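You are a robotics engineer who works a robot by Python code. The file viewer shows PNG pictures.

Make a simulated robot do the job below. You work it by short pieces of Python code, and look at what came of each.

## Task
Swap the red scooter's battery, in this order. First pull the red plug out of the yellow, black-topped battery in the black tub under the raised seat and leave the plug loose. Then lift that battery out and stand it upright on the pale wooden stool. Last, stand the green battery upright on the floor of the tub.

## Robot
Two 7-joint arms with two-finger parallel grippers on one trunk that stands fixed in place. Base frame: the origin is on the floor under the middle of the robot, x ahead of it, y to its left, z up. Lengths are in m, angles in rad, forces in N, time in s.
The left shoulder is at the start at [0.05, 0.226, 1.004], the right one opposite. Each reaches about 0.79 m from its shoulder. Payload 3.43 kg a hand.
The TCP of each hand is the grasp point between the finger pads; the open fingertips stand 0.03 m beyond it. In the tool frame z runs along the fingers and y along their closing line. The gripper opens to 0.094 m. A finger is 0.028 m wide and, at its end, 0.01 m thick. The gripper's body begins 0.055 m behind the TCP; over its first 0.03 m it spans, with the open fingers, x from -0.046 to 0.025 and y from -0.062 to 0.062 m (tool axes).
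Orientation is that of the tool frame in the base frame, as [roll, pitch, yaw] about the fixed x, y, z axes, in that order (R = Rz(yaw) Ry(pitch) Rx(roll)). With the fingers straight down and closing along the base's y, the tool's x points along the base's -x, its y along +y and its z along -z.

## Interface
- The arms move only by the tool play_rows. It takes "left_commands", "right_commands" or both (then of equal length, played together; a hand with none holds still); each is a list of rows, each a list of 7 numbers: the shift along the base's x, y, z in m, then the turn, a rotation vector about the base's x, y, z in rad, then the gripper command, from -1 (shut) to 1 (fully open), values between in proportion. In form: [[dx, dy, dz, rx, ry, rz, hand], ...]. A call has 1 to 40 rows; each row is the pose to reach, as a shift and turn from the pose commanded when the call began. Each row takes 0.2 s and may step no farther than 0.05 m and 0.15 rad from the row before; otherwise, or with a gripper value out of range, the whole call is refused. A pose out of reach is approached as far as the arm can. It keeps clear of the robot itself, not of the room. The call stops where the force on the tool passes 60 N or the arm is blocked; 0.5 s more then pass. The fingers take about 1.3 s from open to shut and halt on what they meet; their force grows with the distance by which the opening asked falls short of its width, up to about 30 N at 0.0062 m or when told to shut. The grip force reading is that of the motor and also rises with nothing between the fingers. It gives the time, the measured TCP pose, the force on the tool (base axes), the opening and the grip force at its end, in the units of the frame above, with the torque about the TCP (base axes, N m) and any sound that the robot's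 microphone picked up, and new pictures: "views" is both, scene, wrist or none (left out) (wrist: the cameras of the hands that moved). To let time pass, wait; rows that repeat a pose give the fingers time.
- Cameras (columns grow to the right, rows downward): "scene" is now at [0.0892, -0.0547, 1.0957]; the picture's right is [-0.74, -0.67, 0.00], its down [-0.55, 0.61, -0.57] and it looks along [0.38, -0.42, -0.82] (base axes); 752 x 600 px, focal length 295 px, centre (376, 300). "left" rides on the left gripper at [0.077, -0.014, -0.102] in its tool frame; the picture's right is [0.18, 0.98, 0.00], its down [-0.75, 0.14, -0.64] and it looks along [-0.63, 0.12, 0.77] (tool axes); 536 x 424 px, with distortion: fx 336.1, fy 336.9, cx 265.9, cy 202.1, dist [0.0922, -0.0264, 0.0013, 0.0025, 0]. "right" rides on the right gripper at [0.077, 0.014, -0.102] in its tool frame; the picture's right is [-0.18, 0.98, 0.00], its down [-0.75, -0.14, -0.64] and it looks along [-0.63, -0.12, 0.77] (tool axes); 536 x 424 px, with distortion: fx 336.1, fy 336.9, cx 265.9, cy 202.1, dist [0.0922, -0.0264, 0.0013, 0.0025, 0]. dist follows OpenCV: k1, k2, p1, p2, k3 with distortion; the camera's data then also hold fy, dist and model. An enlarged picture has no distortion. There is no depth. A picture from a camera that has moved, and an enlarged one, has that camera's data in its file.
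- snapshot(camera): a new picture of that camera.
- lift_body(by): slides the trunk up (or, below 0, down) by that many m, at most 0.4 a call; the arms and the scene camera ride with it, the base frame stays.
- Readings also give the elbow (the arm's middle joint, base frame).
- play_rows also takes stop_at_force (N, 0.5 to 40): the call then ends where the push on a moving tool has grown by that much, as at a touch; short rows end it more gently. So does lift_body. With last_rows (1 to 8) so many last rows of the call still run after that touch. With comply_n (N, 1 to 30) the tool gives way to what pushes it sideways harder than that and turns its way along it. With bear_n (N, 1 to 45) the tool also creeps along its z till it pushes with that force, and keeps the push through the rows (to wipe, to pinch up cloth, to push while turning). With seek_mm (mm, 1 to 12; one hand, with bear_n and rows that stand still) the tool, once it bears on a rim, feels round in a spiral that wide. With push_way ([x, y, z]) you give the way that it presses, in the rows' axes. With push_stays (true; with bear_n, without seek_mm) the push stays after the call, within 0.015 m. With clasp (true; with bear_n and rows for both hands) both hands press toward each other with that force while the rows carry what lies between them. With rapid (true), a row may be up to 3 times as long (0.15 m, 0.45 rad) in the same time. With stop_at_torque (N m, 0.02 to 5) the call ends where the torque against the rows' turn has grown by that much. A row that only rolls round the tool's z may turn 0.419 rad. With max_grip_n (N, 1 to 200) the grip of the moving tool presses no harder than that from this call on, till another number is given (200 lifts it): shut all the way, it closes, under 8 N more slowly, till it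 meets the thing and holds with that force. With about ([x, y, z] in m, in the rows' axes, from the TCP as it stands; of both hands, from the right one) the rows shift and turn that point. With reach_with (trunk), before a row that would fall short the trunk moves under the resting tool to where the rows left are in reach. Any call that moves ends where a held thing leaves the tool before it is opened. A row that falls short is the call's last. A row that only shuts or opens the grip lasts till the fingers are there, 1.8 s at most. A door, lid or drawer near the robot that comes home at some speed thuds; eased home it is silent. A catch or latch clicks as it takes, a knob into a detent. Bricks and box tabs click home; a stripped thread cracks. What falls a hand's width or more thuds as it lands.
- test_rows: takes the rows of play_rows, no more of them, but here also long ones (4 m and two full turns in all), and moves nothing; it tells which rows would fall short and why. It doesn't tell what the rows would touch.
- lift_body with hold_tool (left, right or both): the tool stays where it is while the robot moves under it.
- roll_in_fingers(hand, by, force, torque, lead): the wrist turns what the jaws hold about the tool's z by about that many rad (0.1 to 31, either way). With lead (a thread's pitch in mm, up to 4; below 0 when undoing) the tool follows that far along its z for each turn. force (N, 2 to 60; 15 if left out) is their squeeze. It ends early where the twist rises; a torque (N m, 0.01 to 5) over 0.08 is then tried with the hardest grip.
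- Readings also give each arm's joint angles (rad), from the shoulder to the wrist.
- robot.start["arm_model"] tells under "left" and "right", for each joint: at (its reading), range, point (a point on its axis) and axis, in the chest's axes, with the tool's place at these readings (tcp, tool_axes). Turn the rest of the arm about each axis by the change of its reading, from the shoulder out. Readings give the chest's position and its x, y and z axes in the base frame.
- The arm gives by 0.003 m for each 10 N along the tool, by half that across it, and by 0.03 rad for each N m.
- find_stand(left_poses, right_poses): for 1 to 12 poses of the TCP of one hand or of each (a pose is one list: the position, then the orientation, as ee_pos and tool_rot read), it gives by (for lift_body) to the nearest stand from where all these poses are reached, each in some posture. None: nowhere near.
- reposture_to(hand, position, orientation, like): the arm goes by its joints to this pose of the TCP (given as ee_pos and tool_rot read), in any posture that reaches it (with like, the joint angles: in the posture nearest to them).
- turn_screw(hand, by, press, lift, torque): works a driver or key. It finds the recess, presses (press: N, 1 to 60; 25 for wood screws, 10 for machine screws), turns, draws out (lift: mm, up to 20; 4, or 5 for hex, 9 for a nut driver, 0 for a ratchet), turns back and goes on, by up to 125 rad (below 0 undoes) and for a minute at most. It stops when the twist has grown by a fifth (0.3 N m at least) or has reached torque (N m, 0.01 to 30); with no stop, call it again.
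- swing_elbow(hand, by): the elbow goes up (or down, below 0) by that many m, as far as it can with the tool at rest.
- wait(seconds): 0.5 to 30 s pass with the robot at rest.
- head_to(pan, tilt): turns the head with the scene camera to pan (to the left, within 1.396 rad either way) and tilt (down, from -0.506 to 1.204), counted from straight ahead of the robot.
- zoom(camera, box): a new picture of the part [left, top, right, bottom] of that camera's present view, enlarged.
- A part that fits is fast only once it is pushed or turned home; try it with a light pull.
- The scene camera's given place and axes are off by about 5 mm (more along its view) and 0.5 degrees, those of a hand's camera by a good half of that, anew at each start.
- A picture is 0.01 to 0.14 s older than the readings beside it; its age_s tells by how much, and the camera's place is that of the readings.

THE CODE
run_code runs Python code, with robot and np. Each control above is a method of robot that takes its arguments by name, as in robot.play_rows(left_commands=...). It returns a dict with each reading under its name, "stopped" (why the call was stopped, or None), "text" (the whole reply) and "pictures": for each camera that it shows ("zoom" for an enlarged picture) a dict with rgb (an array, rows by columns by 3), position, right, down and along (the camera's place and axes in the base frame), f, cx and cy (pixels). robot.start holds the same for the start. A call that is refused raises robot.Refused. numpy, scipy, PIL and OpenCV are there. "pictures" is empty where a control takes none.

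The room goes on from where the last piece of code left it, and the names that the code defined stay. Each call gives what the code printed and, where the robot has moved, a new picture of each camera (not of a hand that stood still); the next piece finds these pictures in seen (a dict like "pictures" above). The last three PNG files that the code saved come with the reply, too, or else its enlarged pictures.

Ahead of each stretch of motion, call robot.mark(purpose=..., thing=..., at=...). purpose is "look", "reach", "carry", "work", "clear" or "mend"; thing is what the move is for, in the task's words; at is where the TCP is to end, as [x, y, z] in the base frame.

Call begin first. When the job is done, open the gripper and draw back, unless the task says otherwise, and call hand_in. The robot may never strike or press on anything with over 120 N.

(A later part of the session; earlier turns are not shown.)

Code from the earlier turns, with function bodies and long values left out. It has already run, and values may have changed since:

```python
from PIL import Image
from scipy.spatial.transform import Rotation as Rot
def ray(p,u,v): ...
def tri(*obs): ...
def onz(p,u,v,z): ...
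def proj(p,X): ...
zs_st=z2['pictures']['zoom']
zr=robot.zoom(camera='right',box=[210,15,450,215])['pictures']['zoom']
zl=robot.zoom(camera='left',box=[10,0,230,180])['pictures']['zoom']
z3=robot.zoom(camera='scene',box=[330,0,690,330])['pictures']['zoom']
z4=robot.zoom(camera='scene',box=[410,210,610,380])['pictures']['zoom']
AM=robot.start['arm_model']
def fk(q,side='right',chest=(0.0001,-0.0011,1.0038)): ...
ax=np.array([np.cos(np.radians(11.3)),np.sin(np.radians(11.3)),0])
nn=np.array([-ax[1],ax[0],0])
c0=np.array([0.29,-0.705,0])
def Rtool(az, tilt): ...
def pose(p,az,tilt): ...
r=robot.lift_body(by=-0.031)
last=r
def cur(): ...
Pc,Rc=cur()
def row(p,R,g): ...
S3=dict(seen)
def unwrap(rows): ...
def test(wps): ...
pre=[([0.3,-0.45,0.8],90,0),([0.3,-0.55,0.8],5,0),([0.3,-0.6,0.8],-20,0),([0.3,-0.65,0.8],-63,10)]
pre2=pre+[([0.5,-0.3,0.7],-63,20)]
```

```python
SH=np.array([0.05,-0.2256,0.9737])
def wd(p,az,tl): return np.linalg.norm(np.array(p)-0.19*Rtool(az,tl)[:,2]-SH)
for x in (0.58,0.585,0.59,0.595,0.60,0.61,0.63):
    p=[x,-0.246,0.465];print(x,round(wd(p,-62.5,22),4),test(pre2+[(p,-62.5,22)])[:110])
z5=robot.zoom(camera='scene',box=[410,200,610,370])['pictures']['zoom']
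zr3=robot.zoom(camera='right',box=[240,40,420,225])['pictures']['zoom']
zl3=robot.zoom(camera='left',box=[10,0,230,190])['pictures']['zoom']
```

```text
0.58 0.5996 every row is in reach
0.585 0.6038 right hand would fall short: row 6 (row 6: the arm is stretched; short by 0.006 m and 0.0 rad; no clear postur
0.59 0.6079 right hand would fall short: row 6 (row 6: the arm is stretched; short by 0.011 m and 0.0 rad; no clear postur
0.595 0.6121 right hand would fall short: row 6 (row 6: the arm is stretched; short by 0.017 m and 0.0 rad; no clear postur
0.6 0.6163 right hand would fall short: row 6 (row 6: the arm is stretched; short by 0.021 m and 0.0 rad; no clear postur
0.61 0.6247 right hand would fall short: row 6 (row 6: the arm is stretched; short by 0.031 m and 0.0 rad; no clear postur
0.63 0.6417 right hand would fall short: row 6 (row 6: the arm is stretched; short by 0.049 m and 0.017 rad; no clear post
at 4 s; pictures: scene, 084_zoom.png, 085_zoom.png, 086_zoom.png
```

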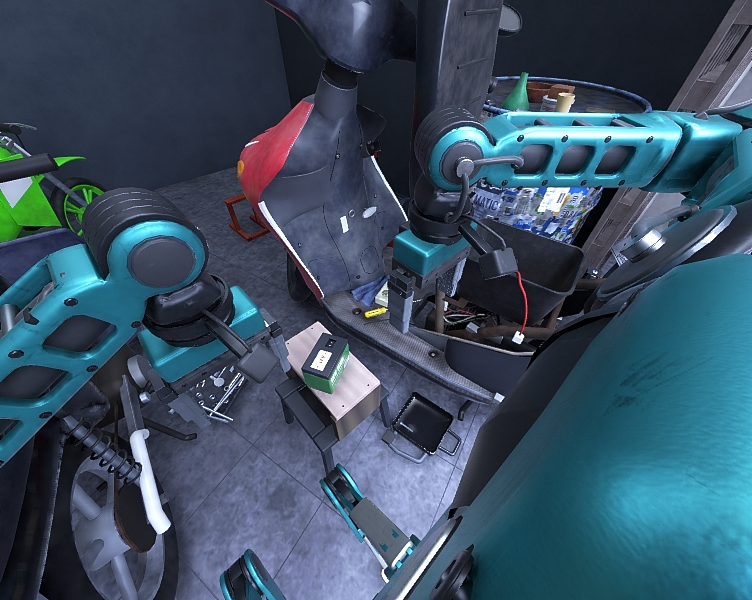

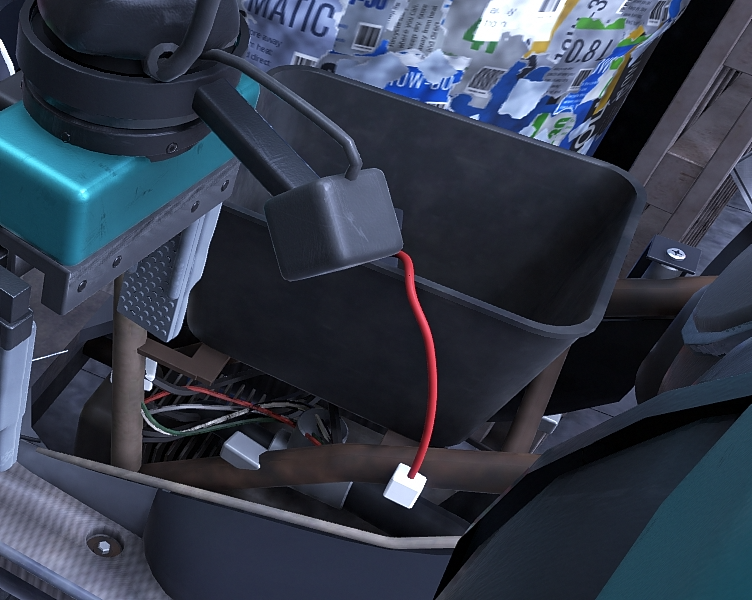

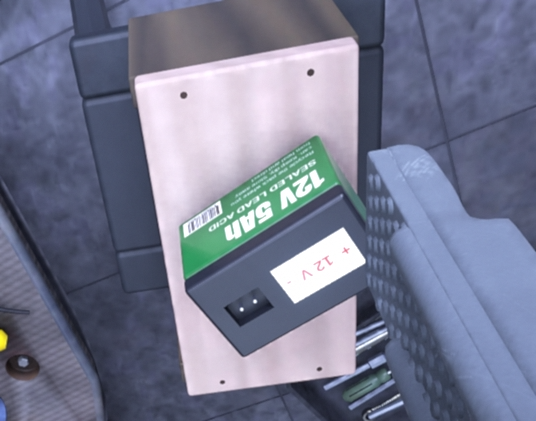

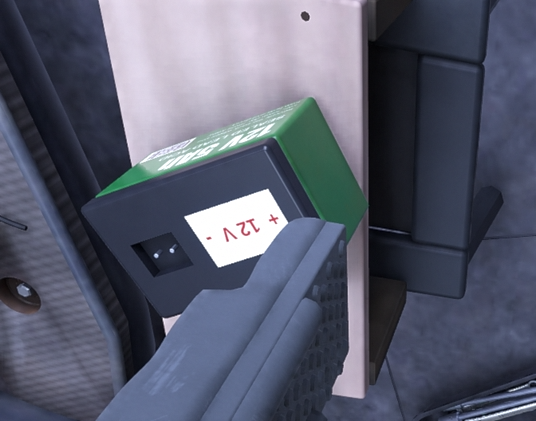

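```python
print('rim',tri((z4,612,172),(z5,636,172)),tri((z4,551,336),(z5,575,337)),tri((z4,391,475),(z5,405,485)),tri((z4,655,249),(z5,676,254)))
L1=tri((zr,285,309),(zl,236,257),(zr3,294,303),(zl3,219,267));L2=tri((zr,265,279),(zl,204,205),(zr3,271,271),(zl3,185,214));L3=tri((zr,329,239),(zl,288,177),(zr3,342,228),(zl3,269,189))
print(L1,L2,L3)
zt=0.472
print('top',[onz(zr3,*uv,zt) for uv in [(243,357),(186,289),(342,196)]],[onz(zl3,*uv,zt) for uv in [(163,318),(81,210),(268,145)]])
print('lab',[onz(zr3,*uv,zt) for uv in [(294,303),(271,271),(342,228),(366,261)]])
print('bot',[onz(zr3,*uv,0.391) for uv in [(181,226),(317,135)]],[onz(zl3,*uv,0.391) for uv in [(312,96),(367,206)]])
def rect(c,az,L=0.113,W=0.07):
    u=np.array([np.cos(np.radians(az)),np.sin(np.radians(az))]);v=np.array([-u[1],u[0]])
    return np.array([np.array(c[:2])+a*u*L/2+b*v*W/2 for a,b in [(1,1),(1,-1),(-1,-1),(-1,1)]])
def sep(A,B):
    best=-9
    for P,Q in((A,B),(B,A)):
        for i in range(4):
            e=P[(i+1)%4]-P[i];n=np.array([e[1],-e[0]]);n/=np.linalg.norm(n)
            if n@(P.mean(0)-P[i])>0:n=-n
            best=max(best,((Q-P[i])@n).min())
    return best
G=np.array([0.4765,-0.2415]);gaz=-62.3
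res=[]
for az in range(-70,-39,3):
  for x in np.arange(0.565,0.6,0.002):
    for y in np.arange(-0.27,-0.225,0.002):
        Y=rect([x,y],az);over=max(Y[:,0].max()-0.636,Y[:,1].max()+0.179,-0.32-Y[:,1].min())
        w=wd([x,y,0.468],az,22)
        if w>0.596 or over>0.008: continue
        c=min(sep(rect([x,y],az,0.045,0.07),rect(G,gaz)),sep(Y,rect(G,gaz,0.04,0.07)))
        res.append((round(c,4),az,round(x,3),round(y,3),round(over,4),round(w,4)))
res.sort(reverse=True);print(res[:8]);print([r for r in res if r[4]<0.003][:5])
```

```text
rim (array([ 0.1877, -0.8064,  0.6632]), [0.0006, 0.0006]) (array([ 0.151 , -0.6478,  0.6415]), [0.0003, 0.0003]) (array([ 0.1873, -0.624 ,  0.4824]), [0.0002, 0.0002]) (array([ 0.1444, -0.8833,  0.5735]), [0.0001, 0.0001])
(array([ 0.4957, -0.2402,  0.4706]), [0.0006, 0.0014, 0.0013, 0.001]) (array([ 0.4669, -0.2531,  0.4725]), [0.0004, 0.0009, 0.0015, 0.0008]) (array([ 0.4446, -0.2089,  0.4716]), [0.0007, 0.0014, 0.0019, 0.0008])
top [array([ 0.5349, -0.2761,  0.472 ]), array([ 0.4727, -0.3067,  0.472 ]), array([ 0.425 , -0.2093,  0.472 ])] [array([ 0.5345, -0.2743,  0.472 ]), array([ 0.4745, -0.3057,  0.472 ]), array([ 0.4219, -0.2067,  0.472 ])]
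lab [array([ 0.4962, -0.24  ,  0.472 ]), array([ 0.4691, -0.253 ,  0.472 ]), array([ 0.4464, -0.2094,  0.472 ]), array([ 0.4725, -0.195 ,  0.472 ])]
bot [array([ 0.4739, -0.3054,  0.391 ]), array([ 0.4232, -0.2083,  0.391 ])] [array([ 0.4213, -0.2072,  0.391 ]), array([ 0.4821, -0.176 ,  0.391 ])]
[(np.float64(0.02), -58, np.float64(0.581), np.float64(-0.238), np.float64(0.0075), np.float64(0.5952)), (np.float64(0.0193), -61, np.float64(0.577), np.float64(-0.238), np.float64(0.0074), np.float64(0.5947)), (np.float64(0.0191), -58, np.float64(0.581), np.float64(-0.24), np.float64(0.0055), np.float64(0.595)), (np.float64(0.0184), -61, np.float64(0.577), np.float64(-0.24), np.float64(0.0054), np.float64(0.5945)), (np.float64(0.0184), -64, np.float64(0.575), np.float64(-0.238), np.float64(0.0071), np.float64(0.5959)), (np.float64(0.0183), -61, np.float64(0.579), np.float64(-0.244), np.float64(0.0014), np.float64(0.5959)), (np.float64(0.0182), -58, np.float64(0.581), np.float64(-0.242), np.float64(0.0046), np.float64(0.5949)), (np.float64(0.0182), -58, np.float64(0.579), np.float64(-0.238), np.float64(0.0075), np.float64(0.5935))]
[(np.float64(0.0183), -61, np.float64(0.579), np.float64(-0.244), np.float64(0.0014), np.float64(0.5959)), (np.float64(0.0174), -61, np.float64(0.579), np.float64(-0.246), np.float64(0.001), np.float64(0.5957)), (np.float64(0.0165), -61, np.float64(0.579), np.float64(-0.248), np.float64(0.001), np.float64(0.5956)), (np.float64(0.0165), -61, np.float64(0.577), np.float64(-0.244), np.float64(0.0014), np.float64(0.5942)), (np.float64(0.0158), -64, np.float64(0.575), np.float64(-0.244), np.float64(0.0011), np.float64(0.5954))]
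at 4 s; pictures: none, as the robot has not moved
```

```python
zf=robot.zoom(camera='right',box=[350,90,536,260])['pictures']['zoom']
def intool(p,u,v,x=0.014):
    o,d=ray(p,u,v);o=Rc.T@(o-Pc);d=Rc.T@d
    return (o+d*(x-o[0])/d[0]).round(4)
for uv in [(368,152),(385,148),(415,146),(430,156),(455,190),(470,216),(505,220),(535,250)]:
    print(uv,intool(zr3,*uv),intool(zr3,*uv,x=0.011))
print(intool(S3['right'],445,243),intool(S3['right'],505,222))
zf2=robot.zoom(camera='scene',box=[370,240,490,345])['pictures']['zoom']
```

```text
(368, 152) [0.014  0.045  0.0225] [0.011  0.0464 0.0284]
(385, 148) [0.014  0.0479 0.0229] [0.011  0.0494 0.0288]
(415, 146) [0.014  0.0525 0.0218] [0.011  0.0543 0.0277]
(430, 156) [0.014  0.0537 0.0175] [0.011  0.0555 0.0231]
(455, 190) [0.014  0.0538 0.0056] [0.011  0.0557 0.0107]
(470, 216) [ 0.014   0.0535 -0.0023] [0.011  0.0553 0.0025]
(505, 220) [ 0.014   0.0574 -0.0047] [ 0.011   0.0594 -0.0001]
(535, 250) [ 0.014   0.0582 -0.013 ] [ 0.011   0.0603 -0.0087]
[ 0.014   0.0438 -0.0483] [ 0.014   0.0578 -0.0441]
at 4 s; pictures: 088_zoom.png, 089_zoom.png
```

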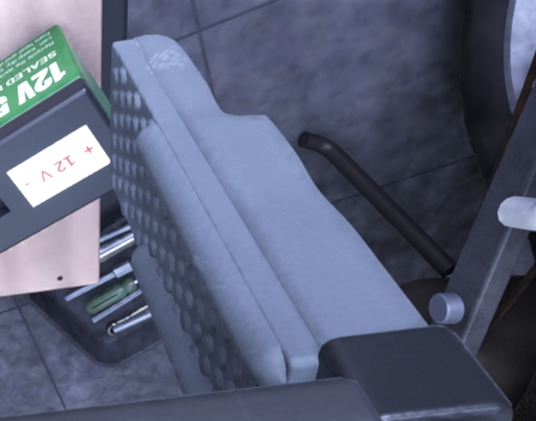

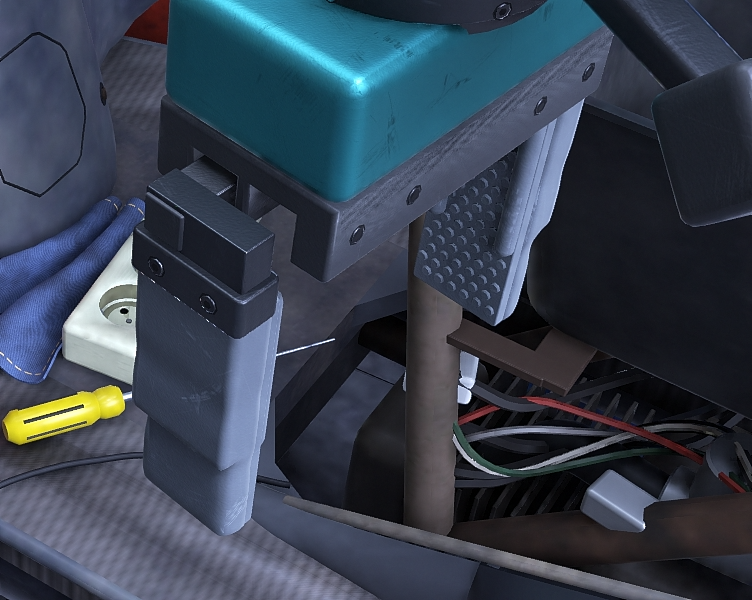

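```python
from scipy.interpolate import PchipInterpolator
def state():
    P,R=cur();az=np.degrees(np.arctan2(-R[0,1],R[1,1]))+180
    return P,R
def gcmd(w): return float(np.clip(2*w/0.094-1,-1,1))
ST=dict(az=180.,tl=0.,g=1.)
def path(wps,v=0.04,w=0.135,ease=(True,True),nmin=2):
    global Pc,Rc
    Pc,Rc=cur()
    K=np.array([list(Pc)+[ST['az'],ST['tl'],ST['g']]]+[list(p)+[az,tl,g] for p,az,tl,g in wps],float)
    def cost(K):
        d=np.diff(K,axis=0);return np.maximum(np.linalg.norm(d[:,:3],axis=1)/v,np.radians(np.hypot(d[:,3],d[:,4]))/w)+1e-6
    s=np.r_[0,np.cumsum(cost(K))];D=PchipInterpolator(s,K)(np.linspace(0,s[-1],600))
    s=np.r_[0,np.cumsum(cost(D))];T=s[-1]
    n=nmin
    while True:
        sp=np.ones(n);i=np.arange(n)
        if ease[0]: sp=np.minimum(sp,(i+1)/3.)
        if ease[1]: sp=np.minimum(sp,(n-i)/3.)
        if sp.sum()>=T: break
        n+=1
    ss=np.cumsum(sp)/sp.sum()*T
    Q=np.stack([np.interp(ss,s,D[:,k]) for k in range(6)],1)
    return unwrap([row(q[:3],Rtool(q[3],q[4]),float(np.clip(q[5],-1,1))) for q in Q]),Q
def show(r):
    print('t',r['clock'],'stopped',r['stopped']);print({k[6:]:np.round(r[k],4).tolist() for k in r if k.startswith('right_')})
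    ex=[l for l in r['text'].split('\n') if not l.startswith(('left_','right_','clock','chest','head','trunk'))]
    print(ex,r['chest position'])
def go(wps,v=0.04,w=0.135,ease=(True,True),hold=0,**kw):
    global last
    rows,Q=path(wps,v,w,ease);rows+= [list(rows[-1]) for _ in range(hold)]
    t=robot.test_rows(right_commands=rows)['text']
    if 'every row' not in t and not kw.pop('force',False): print('NOT RUN',len(rows),t);return None
    kw.pop('force',None)
    last=robot.play_rows(right_commands=rows,**kw)
    ST.update(az=Q[-1,3],tl=Q[-1,4],g=Q[-1,5]);print(len(rows),'rows');show(last);return last
robot.mark(purpose='reach',thing='red plug',at=[0.33,-0.75,0.62])
go([([0.275,-0.55,0.79],80,0,1)])
```

```text
15 rows
t 7.2 stopped None
{'ee_pos': [0.2751, -0.5474, 0.7912], 'tool_rot': [-3.14, 0.002, 1.395], 'contact_force': [-0.1, 0.3, -0.4], 'wrist_torque': [0.03, 0.02, -0.03], 'opening': 0.094, 'grasp_force': 0.0, 'joint angles': [0.405, 2.065, -0.82, 1.843, -1.196, 1.129, -1.503], 'elbow': [0.012, -0.5, 1.1001]}
["right joints allow a turn about the tool's z of: [5.061, -1.571]"] [-0.0001, 0.0001, 0.9737]
at 7 s; pictures: scene, right
```

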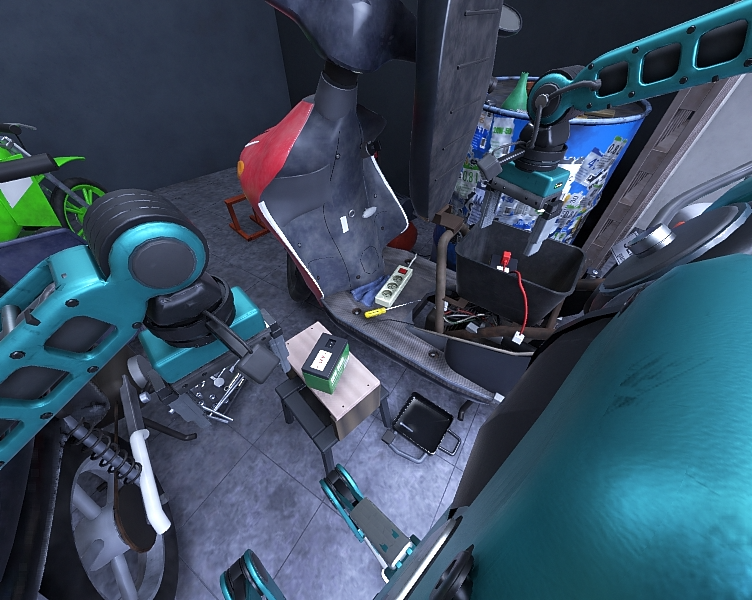

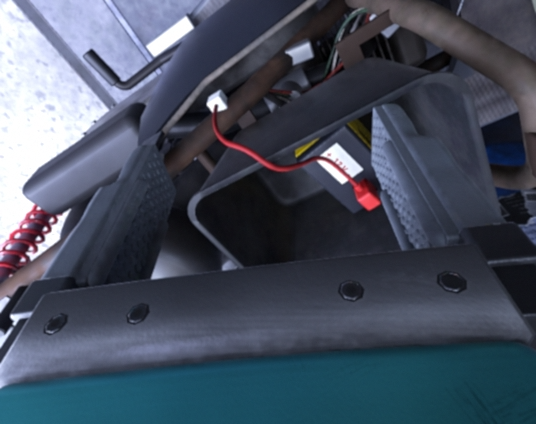

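```python
S4=dict(seen)
def bright(p,name,g=0.6):
    Image.fromarray((255*(p['rgb']/255.)**g).astype(np.uint8)).save(name)
zr4=robot.zoom(camera='right',box=[270,105,410,225])['pictures']['zoom']
z6=robot.zoom(camera='scene',box=[430,190,600,355])['pictures']['zoom']
z7=robot.zoom(camera='scene',box=[475,235,540,290])['pictures']['zoom']
bright(zr4,'a.png');bright(z6,'b.png');bright(z7,'c.png')
```

```text
at 7 s; pictures: a.png, b.png, c.png
```

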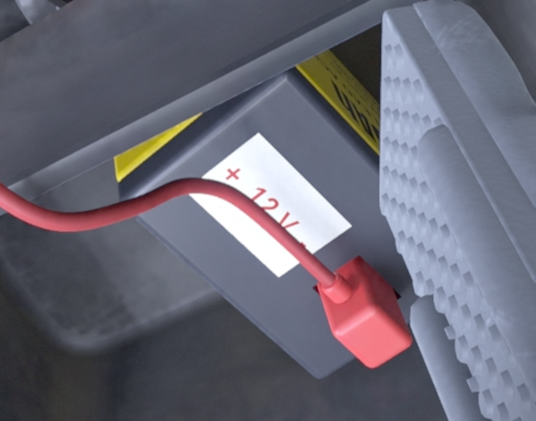

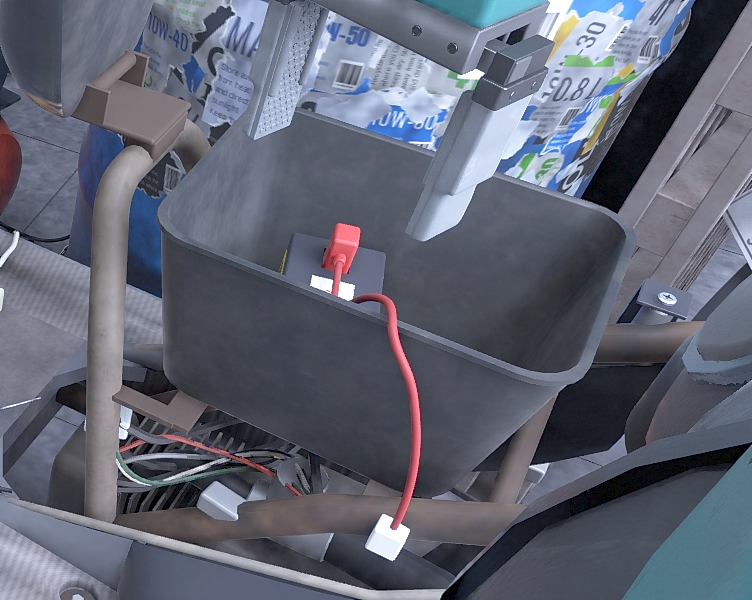

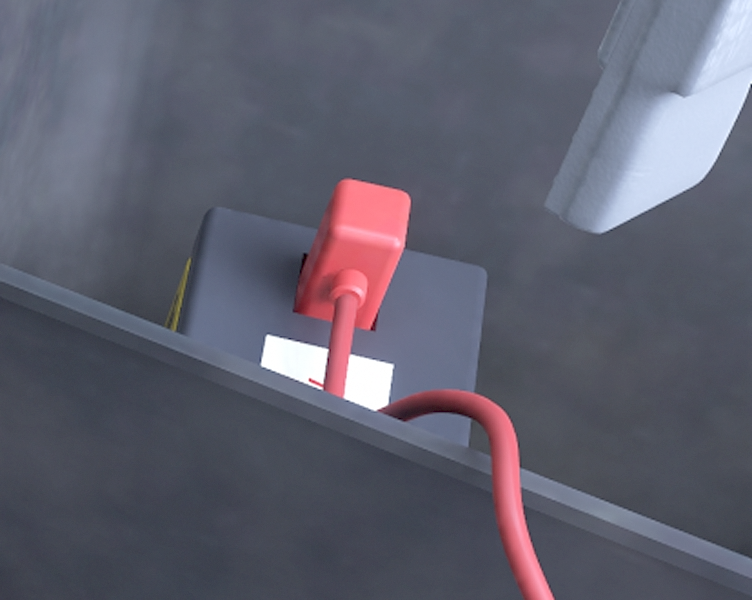

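```python
for n,a,b in [('l1',(352,226),(267,335)),('l2',(279,278),(393,364)),('cor',(320,379),(487,268)),('p1',(372,369),(410,192)),('p2',(413,340),(341,178)),('p3',(335,331),(401,243)),('p4',(375,303),(329,228))]:
    print(n,tri((zr4,*a),(z7,*b)))
print('white',tri((S4['right'],217,100),(z6,389,537)))
print('cable rim',tri((S4['right'],245,151),(z6,393,325)))
for zz in (0.56,0.57,0.58,0.59):
    L=[onz(zr4,*uv,zz) for uv in [(352,226),(279,278),(259,133)]]
    C=[onz(zr4,*uv,zz) for uv in [(320,379),(121,201),(286,74)]]
    print(zz,np.linalg.norm(L[0]-L[1]),np.linalg.norm(L[0]-L[2]),C,np.linalg.norm(C[0]-C[1]),np.linalg.norm(C[2]-C[1]))
for zz in (0.64,0.65,0.66,0.67):
    print(zz,[onz(z6,*uv,zz)[:2].tolist() for uv in [(160,215),(180,240),(540,378),(585,365),(632,235),(605,207),(290,108),(250,108)]])
    print('   ',[onz(S4['right'],*uv,zz)[:2].tolist() for uv in [(465,80),(430,78),(205,190),(190,212),(240,266),(495,215)]])
```

```text
l1 (array([ 0.3294, -0.7139,  0.5787]), [0.002, 0.002])
l2 (array([ 0.3028, -0.726 ,  0.579 ]), [0.0017, 0.0017])
cor (array([ 0.3062, -0.7747,  0.5803]), [0.001, 0.001])
p1 (array([ 0.3225, -0.7499,  0.6073]), [0.0013, 0.0013])
p2 (array([ 0.3365, -0.7418,  0.6078]), [0.0012, 0.0012])
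p3 (array([ 0.3143, -0.7314,  0.6061]), [0.001, 0.001])
p4 (array([ 0.3282, -0.7232,  0.6071]), [0.0016, 0.0016])
white (array([ 0.1847, -0.6149,  0.4922]), [0.0003, 0.0003])
cable rim (array([ 0.2365, -0.6019,  0.6588]), [0.0009, 0.0009])
0.56 0.030731905245200836 0.05100637215093818 [array([ 0.3058, -0.7952,  0.56  ]), array([ 0.2592, -0.6928,  0.56  ]), array([ 0.3205, -0.666 ,  0.56  ])] 0.11250475545504737 0.06690239158654943
0.57 0.029837727795527635 0.04944188507733088 [array([ 0.3057, -0.7856,  0.57  ]), array([ 0.2605, -0.6862,  0.57  ]), array([ 0.3199, -0.6603,  0.57  ])] 0.10919432219671492 0.06480100307865615
0.58 0.028986203614823368 0.047919307173622604 [array([ 0.3056, -0.776 ,  0.58  ]), array([ 0.2618, -0.6796,  0.58  ]), array([ 0.3194, -0.6545,  0.58  ])] 0.10588389868152763 0.06283128201779752
0.59 0.028049420671379333 0.046487525208382535 [array([ 0.3055, -0.7663,  0.59  ]), array([ 0.2631, -0.6731,  0.59  ]), array([ 0.3188, -0.6487,  0.59  ])] 0.10239140588936159 0.06080994984375497
0.64 [[0.4083, -0.6131], [0.3824, -0.6], [0.1617, -0.6449], [0.1485, -0.6751], [0.1794, -0.8264], [0.2046, -0.8459], [0.4238, -0.8007], [0.4449, -0.778]]
    [[0.4043, -0.6153], [0.3813, -0.6045], [0.1781, -0.6392], [0.1512, -0.659], [0.1649, -0.7539], [0.4307, -0.767]]
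0.65 [[0.4013, -0.6004], [0.3759, -0.5876], [0.1604, -0.6314], [0.1474, -0.6611], [0.1776, -0.8089], [0.2023, -0.8279], [0.4164, -0.7838], [0.4371, -0.7616]]
    [[0.4002, -0.6097], [0.3782, -0.5993], [0.183, -0.6327], [0.1571, -0.6517], [0.1703, -0.7429], [0.4256, -0.7554]]
0.66 [[0.3943, -0.5877], [0.3695, -0.5752], [0.159, -0.618], [0.1463, -0.647], [0.1758, -0.7913], [0.1999, -0.8099], [0.4091, -0.7668], [0.4292, -0.7451]]
    [[0.3962, -0.6041], [0.375, -0.5942], [0.1879, -0.6262], [0.1631, -0.6444], [0.1757, -0.7318], [0.4205, -0.7439]]
0.67 [[0.3873, -0.575], [0.3631, -0.5628], [0.1576, -0.6046], [0.1452, -0.6329], [0.174, -0.7738], [0.1975, -0.7919], [0.4017, -0.7499], [0.4214, -0.7287]]
    [[0.3922, -0.5986], [0.3719, -0.589], [0.1928, -0.6197], [0.1691, -0.6371], [0.1811, -0.7207], [0.4154, -0.7323]]
at 7 s; pictures: none, as the robot has not moved
```

```python
go([([0.305,-0.68,0.765],-15,5,0.7),([0.322,-0.732,0.685],-65,10,gcmd(0.06))])
zr5=robot.zoom(camera='right',box=[140,0,400,230])['pictures']['zoom'];bright(zr5,'a.png',0.8)
```

```text
21 rows
t 11.8 stopped None
{'ee_pos': [0.3231, -0.7343, 0.683], 'tool_rot': [3.142, -0.175, -1.133], 'contact_force': [0.4, 0.7, -0.6], 'wrist_torque': [0.02, 0.0, -0.01], 'opening': 0.0609, 'grasp_force': 0.0, 'joint angles': [0.168, 1.37, -0.195, 0.92, -1.806, 1.279, 0.546], 'elbow': [0.0795, -0.5246, 0.9119]}
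["right joints allow a turn about the tool's z of: [2.443, -3.491]"] [-0.0001, 0.0001, 0.9737]
at 12 s; pictures: scene, right, a.png
```

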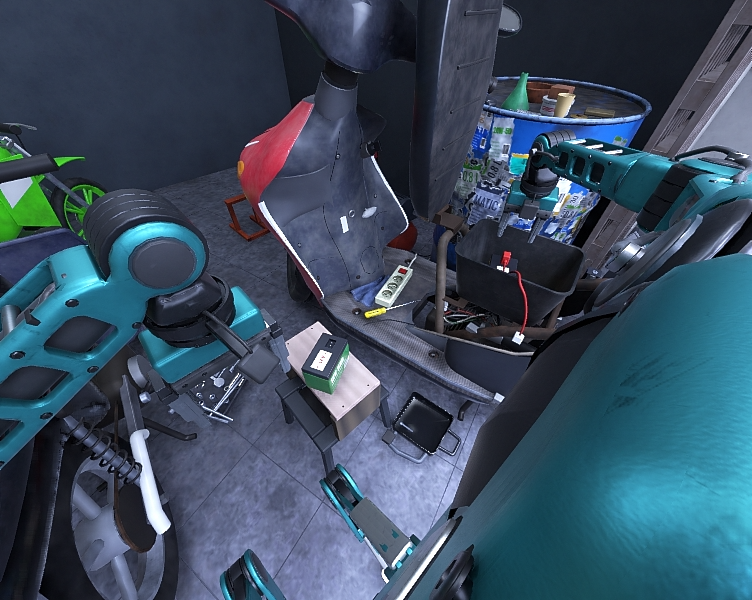

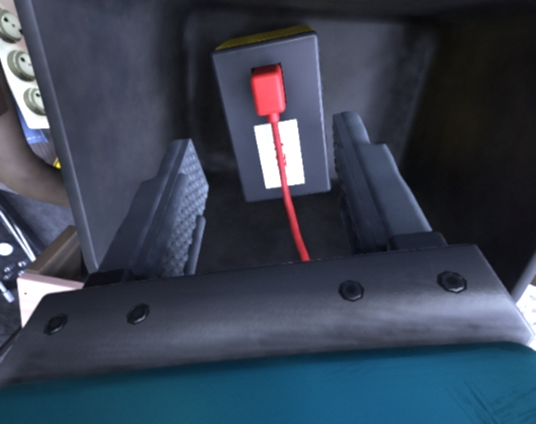

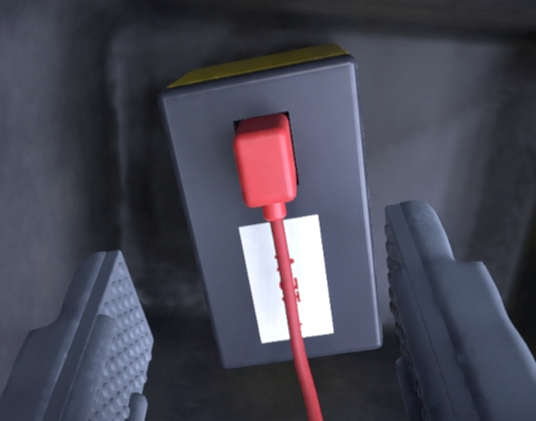

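```python
S5=dict(seen)
for n,a,b in [('l1',(352,226),(239,227)),('l2',(279,278),(318,215)),('l3',(259,133),(262,343)),('cor far-x',(320,379),(356,62)),('near-x',(121,201),(382,348)),('near+x',(286,74),(223,368)),('p1',(372,369),(288,127)),('p2',(413,340),(234,135)),('p3',(335,331),(295,200)),('p4',(375,303),(247,207))]:
    print(n,tri((zr4,*a),(zr5,*b)))
for zz in (0.572,0.576):
    C=np.array([onz(zr5,*uv,zz) for uv in [(160,94),(357,60),(383,349),(222,369)]]);print(C,C.mean(0),np.linalg.norm(np.roll(C,-1,0)-C,axis=1))
    d=C[0]+C[1]-C[2]-C[3];print(np.degrees(np.arctan2(d[1],d[0])))
bright(S5['right'],'a.png',0.45)
Image.open('a.png').resize((1072,848),Image.LANCZOS).save('a.png')
```

```text
l1 (array([ 0.3296, -0.7222,  0.5698]), [0.001, 0.001])
l2 (array([ 0.3029, -0.7342,  0.5704]), [0.0013, 0.0013])
l3 (array([ 0.309 , -0.6777,  0.569 ]), [0.0012, 0.0012])
cor far-x (array([ 0.3065, -0.7849,  0.5706]), [0.0008, 0.0008])
near-x (array([ 0.2612, -0.6878,  0.5671]), [0.0011, 0.0011])
near+x (array([ 0.3214, -0.6614,  0.5679]), [0.0014, 0.0014])
p1 (array([ 0.3233, -0.7638,  0.5942]), [0.0007, 0.0007])
p2 (array([ 0.3384, -0.7571,  0.5928]), [0.0009, 0.0009])
p3 (array([ 0.3149, -0.7432,  0.5939]), [0.0008, 0.0008])
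p4 (array([ 0.3292, -0.7368,  0.5932]), [0.0009, 0.0009])
[[ 0.3664 -0.7593  0.572 ]
 [ 0.3073 -0.7854  0.572 ]
 [ 0.2633 -0.6897  0.572 ]
 [ 0.3233 -0.663   0.572 ]] [ 0.315075 -0.72435   0.572   ] [0.06460666 0.10533038 0.0656726  0.10550498]
-65.59877807959901
[[ 0.3658 -0.76    0.576 ]
 [ 0.3078 -0.7856  0.576 ]
 [ 0.2646 -0.6915  0.576 ]
 [ 0.3234 -0.6654  0.576 ]] [ 0.3154   -0.725625  0.576   ] [0.06339842 0.1035425  0.06433234 0.10366735]
-65.59952565261345
at 12 s; pictures: a.png
```

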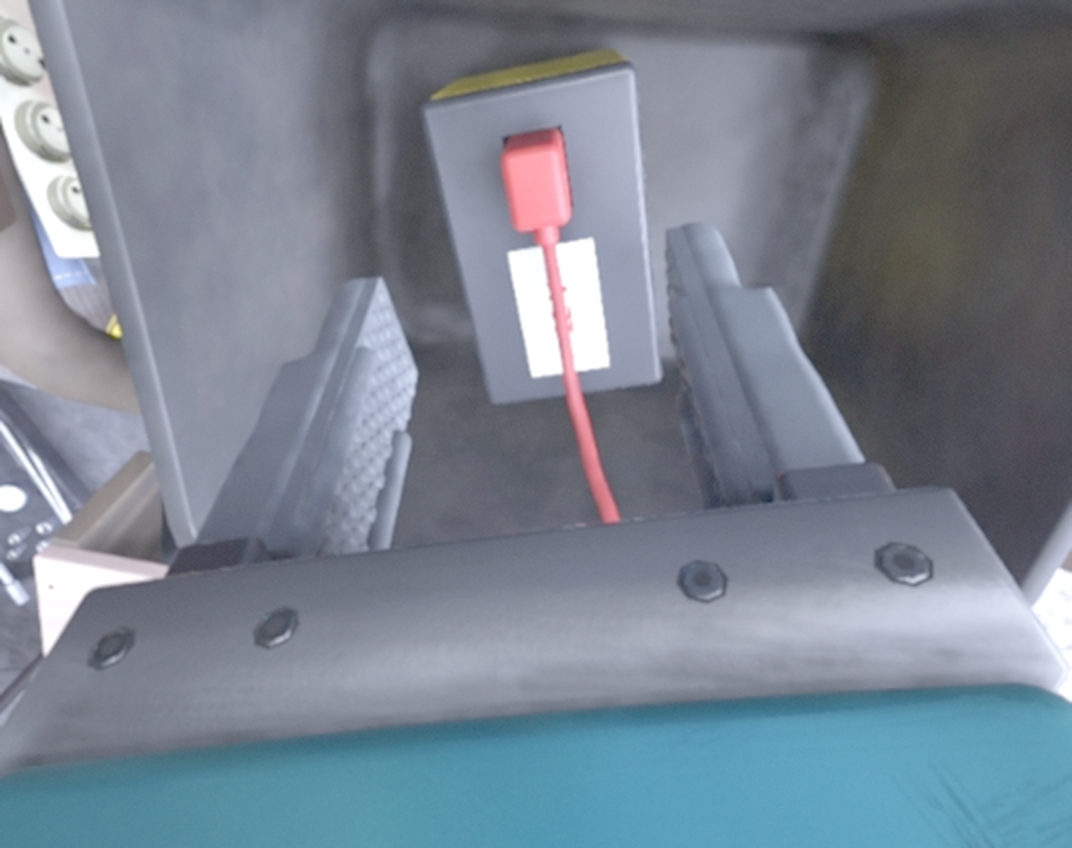

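```python
print('floor',[onz(S5['right'],*uv,0.488)[:2].tolist() for uv in [(186,12),(438,22),(400,168),(340,178),(200,175)]])
print('rim',[onz(S5['right'],*uv,0.64)[:2].tolist() for uv in [(35,0),(97,268),(515,295),(535,245)]])
robot.mark(purpose='reach',thing='red plug',at=[0.325,-0.747,0.607])
r=go([([0.325,-0.7465,0.645],-65.6,10,gcmd(0.045)),([0.325,-0.747,0.608],-65.6,10,gcmd(0.045))],v=0.02,views='wrist')
bright(r['pictures']['right'],'a.png',0.8)
z8=robot.zoom(camera='scene',box=[475,225,545,285])['pictures']['zoom'];bright(z8,'b.png',0.7)
```

```text
floor [[0.4029, -0.7694], [0.2114, -0.8112], [0.1828, -0.6923], [0.2338, -0.6671], [0.3707, -0.6322]]
rim [[0.4258, -0.7694], [0.4019, -0.6341], [0.1602, -0.6855], [0.1716, -0.7199]]
6 rows
t 13.5 stopped None
{'ee_pos': [0.3226, -0.7451, 0.6083], 'tool_rot': [3.14, -0.178, -1.144], 'contact_force': [0.8, 0.0, -0.4], 'wrist_torque': [0.03, -0.01, -0.02], 'opening': 0.0449, 'grasp_force': 0.0, 'joint angles': [0.403, 1.169, -0.309, 0.625, -1.96, 1.182, 0.4], 'elbow': [0.1162, -0.5049, 0.8678]}
["right joints allow a turn about the tool's z of: [2.618, -3.316]"] [-0.0001, 0.0001, 0.9737]
at 13 s; pictures: scene, right, a.png, b.png
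```

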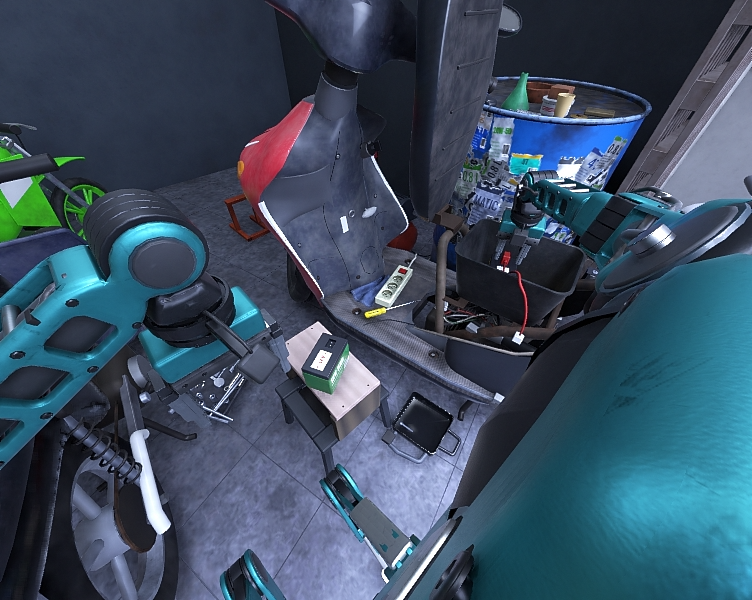

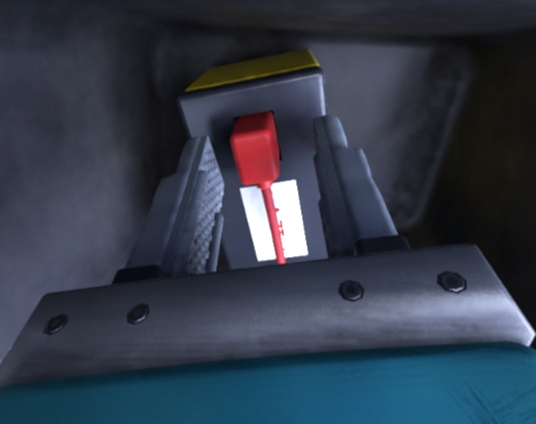

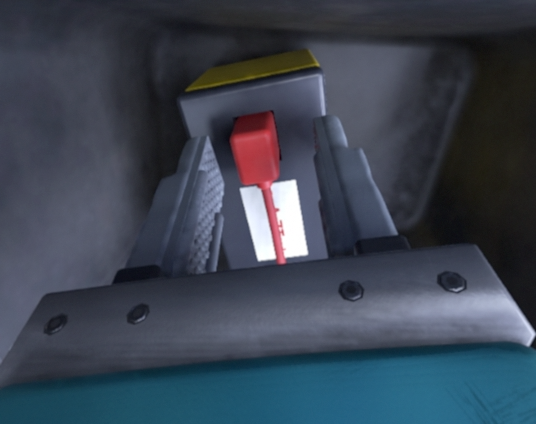

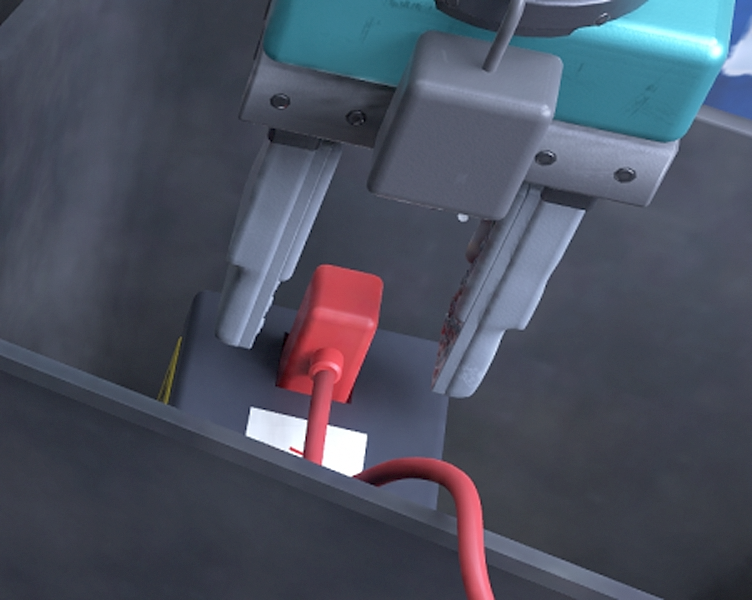

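```python
S6=dict(seen)
print(tri((S6['right'],240,188),(zr5,239,227),(zr4,352,226)),tri((S6['right'],297,180),(zr5,318,215),(zr4,279,278)))
def play(rows,**kw):
    global last
    last=robot.play_rows(right_commands=rows,**kw);ST['g']=rows[-1][6];show(last);return last
play([[0.003,0,-0.001,0,0,0,gcmd(0.035)],[0.003,0,-0.001,0,0,0,-1]])
if 0.01<last['right_opening']<0.025:
    robot.mark(purpose='work',thing='red plug',at=[0.3255,-0.745,0.647])
    play([[0,0,dz,0,0,0,-1] for dz in (0.002,0.005,0.009,0.014,0.02,0.027,0.034,0.04)])
z9=robot.zoom(camera='scene',box=[470,215,555,290])['pictures']['zoom'];bright(z9,'b.png',0.7)
```

```text
(array([ 0.33  , -0.7226,  0.569 ]), [0.0009, 0.001, 0.0013]) (array([ 0.3032, -0.7347,  0.5696]), [0.0009, 0.0012, 0.0017])
t 14.6 stopped None
{'ee_pos': [0.3258, -0.7455, 0.6078], 'tool_rot': [3.14, -0.178, -1.144], 'contact_force': [-1.0, -0.3, -0.2], 'wrist_torque': [-0.04, 0.01, 0.01], 'opening': 0.0168, 'grasp_force': 30.4, 'joint angles': [0.449, 1.154, -0.325, 0.593, -1.983, 1.185, 0.386], 'elbow': [0.1233, -0.5022, 0.867]}
["right joints allow a turn about the tool's z of: [2.618, -3.316]"] [-0.0001, 0.0001, 0.9737]
t 16.7 stopped None
{'ee_pos': [0.327, -0.7472, 0.6476], 'tool_rot': [3.141, -0.178, -1.144], 'contact_force': [0.4, -0.2, -0.3], 'wrist_torque': [0.04, 0.0, 0.0], 'opening': 0.0168, 'grasp_force': 30.1, 'joint angles': [0.401, 1.241, -0.304, 0.714, -1.936, 1.257, 0.445], 'elbow': [0.1076, -0.5092, 0.8847]}
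["right joints allow a turn about the tool's z of: [2.618, -3.316]", 'heard: pop'] [-0.0001, 0.0001, 0.9737]
at 17 s; pictures: scene, right, b.png
```

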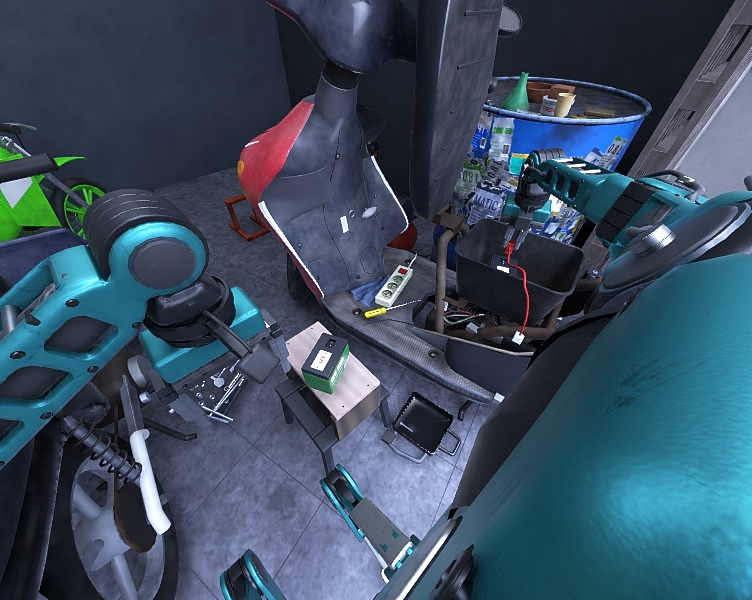

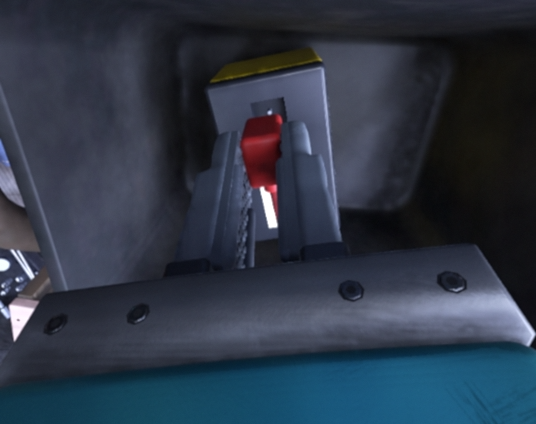

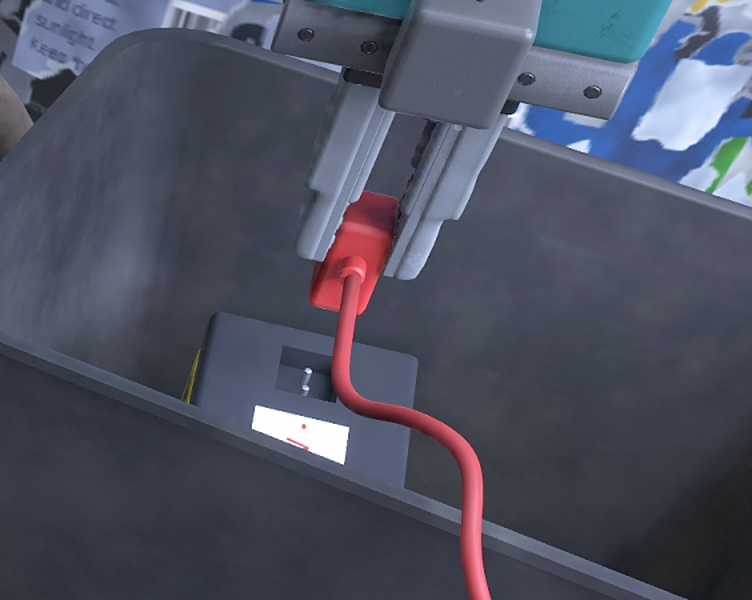

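```python
S7=dict(seen)
print('floor',[onz(S7['right'],*uv,0.488)[:2].tolist() for uv in [(180,32),(450,43),(405,208)]],onz(z6,440,497,0.485))
robot.mark(purpose='carry',thing='red plug',at=[0.24,-0.738,0.557])
r=go([([0.27,-0.745,0.65],-75,10,-1),([0.243,-0.74,0.62],-79,10,-1),([0.241,-0.738,0.557],-79,10,-1)],v=0.025)
z9=robot.zoom(camera='scene',box=[470,215,600,330])['pictures']['zoom'];bright(z9,'b.png',0.7)
```

```text
floor [[0.4013, -0.7738], [0.2135, -0.8118], [0.1828, -0.6801]] [ 0.1791 -0.6806  0.485 ]
9 rows
t 19.0 stopped None
{'ee_pos': [0.2423, -0.7377, 0.5582], 'tool_rot': [3.141, -0.172, -1.378], 'contact_force': [0.0, -0.7, -0.5], 'wrist_torque': [0.04, 0.02, 0.0], 'opening': 0.0168, 'grasp_force': 30.0, 'joint angles': [-0.148, 1.312, -0.302, 0.845, -1.592, 0.93, 0.716], 'elbow': [0.0553, -0.5203, 0.8833]}
["right joints allow a turn about the tool's z of: [2.269, -3.665]"] [-0.0005, -0.0, 0.9717]
at 19 s; pictures: scene, right, b.png
```

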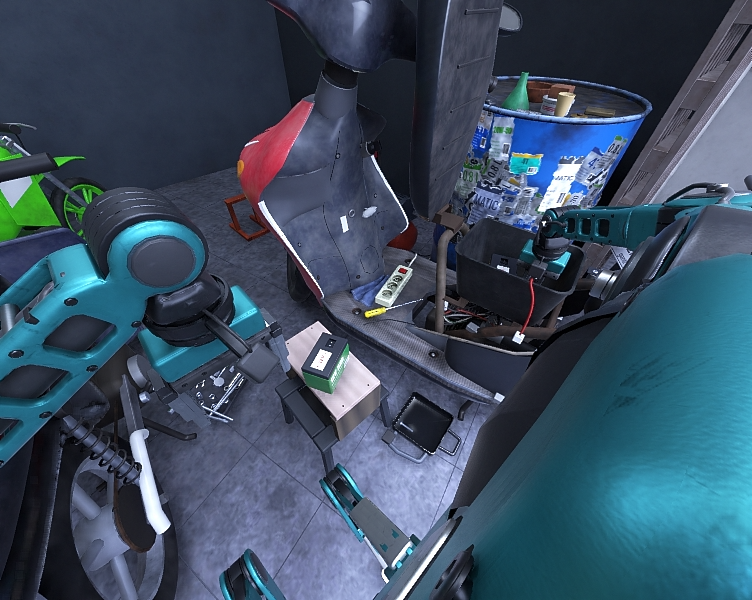

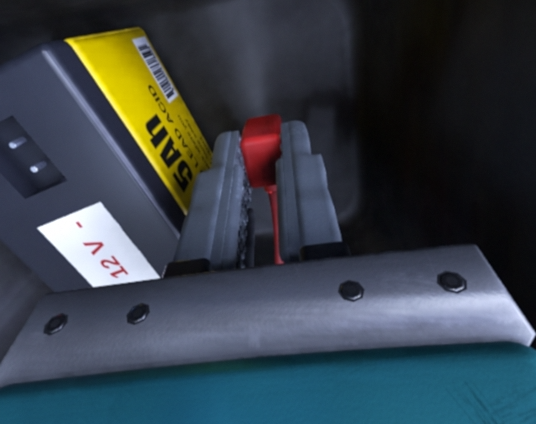

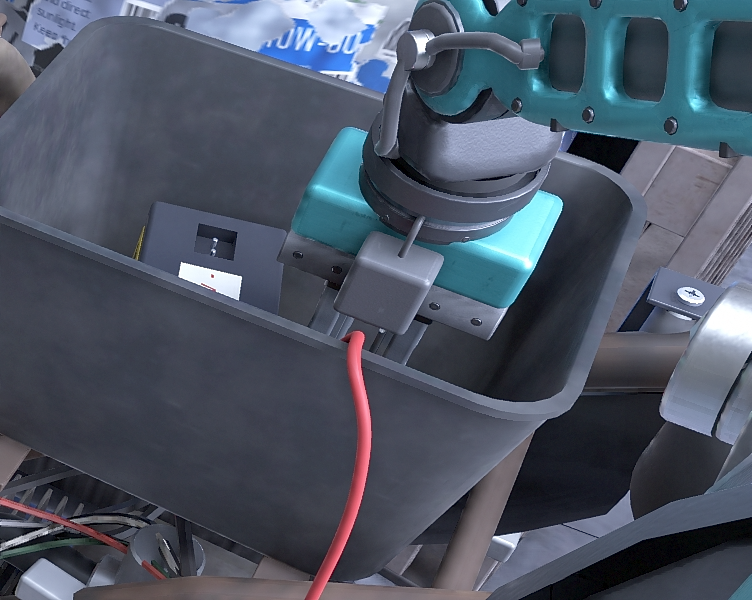

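```python
S8=dict(seen)
print('bottom',tri((S8['right'],141,27),(S6['right'],310,50),(S5['right'],308,25)),'lab',tri((S8['right'],38,229),(S6['right'],240,188)),tri((S8['right'],101,202),(S6['right'],297,180)))
robot.mark(purpose='clear',thing='red plug',at=[0.243,-0.735,0.63])
play([[0,0,0,0,0,0,gcmd(0.04)]])
robot.mark(purpose='reach',thing='yellow battery',at=[0.312,-0.7185,0.566])
r=go([([0.243,-0.735,0.605],-78,12,gcmd(0.045)),([0.275,-0.725,0.645],-72,17,gcmd(0.08)),([0.312,-0.7185,0.635],-65.6,22,1)],v=0.025)
z9=robot.zoom(camera='scene',box=[470,215,600,330])['pictures']['zoom'];bright(z9,'b.png',0.7)
```

```text
bottom (array([ 0.3066, -0.7858,  0.4821]), [0.0006, 0.0006, 0.0004]) lab (array([ 0.3306, -0.72  ,  0.5627]), [0.0001, 0.0001]) (array([ 0.303 , -0.733 ,  0.5635]), [0.0005, 0.0005])
t 20.1 stopped None
{'ee_pos': [0.2422, -0.7376, 0.5581], 'tool_rot': [3.141, -0.172, -1.378], 'contact_force': [1.0, 0.1, 0.0], 'mean force': [-0.1, -0.11, -0.03], 'wrist_torque': [0.01, 0.01, -0.01], 'opening': 0.0398, 'grasp_force': 0.0, 'joint angles': [-0.147, 1.312, -0.302, 0.845, -1.592, 0.93, 0.714], 'elbow': [0.0553, -0.5203, 0.8833]}
["right joints allow a turn about the tool's z of: [2.269, -3.665]"] [-0.0005, -0.0, 0.9717]
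8 rows
t 22.2 stopped None
{'ee_pos': [0.3107, -0.7169, 0.6357], 'tool_rot': [-3.141, -0.384, -1.141], 'contact_force': [-0.1, 0.2, -0.6], 'wrist_torque': [0.0, 0.0, -0.02], 'opening': 0.0927, 'grasp_force': 0.1, 'joint angles': [-0.764, 1.873, -0.297, 1.232, -1.204, 0.431, 0.89], 'elbow': [0.1215, -0.5196, 1.0196]}
["right joints allow a turn about the tool's z of: [3.316, -3.84]"] [-0.0006, -0.0, 0.9719]
at 22 s; pictures: scene, right, b.png
```

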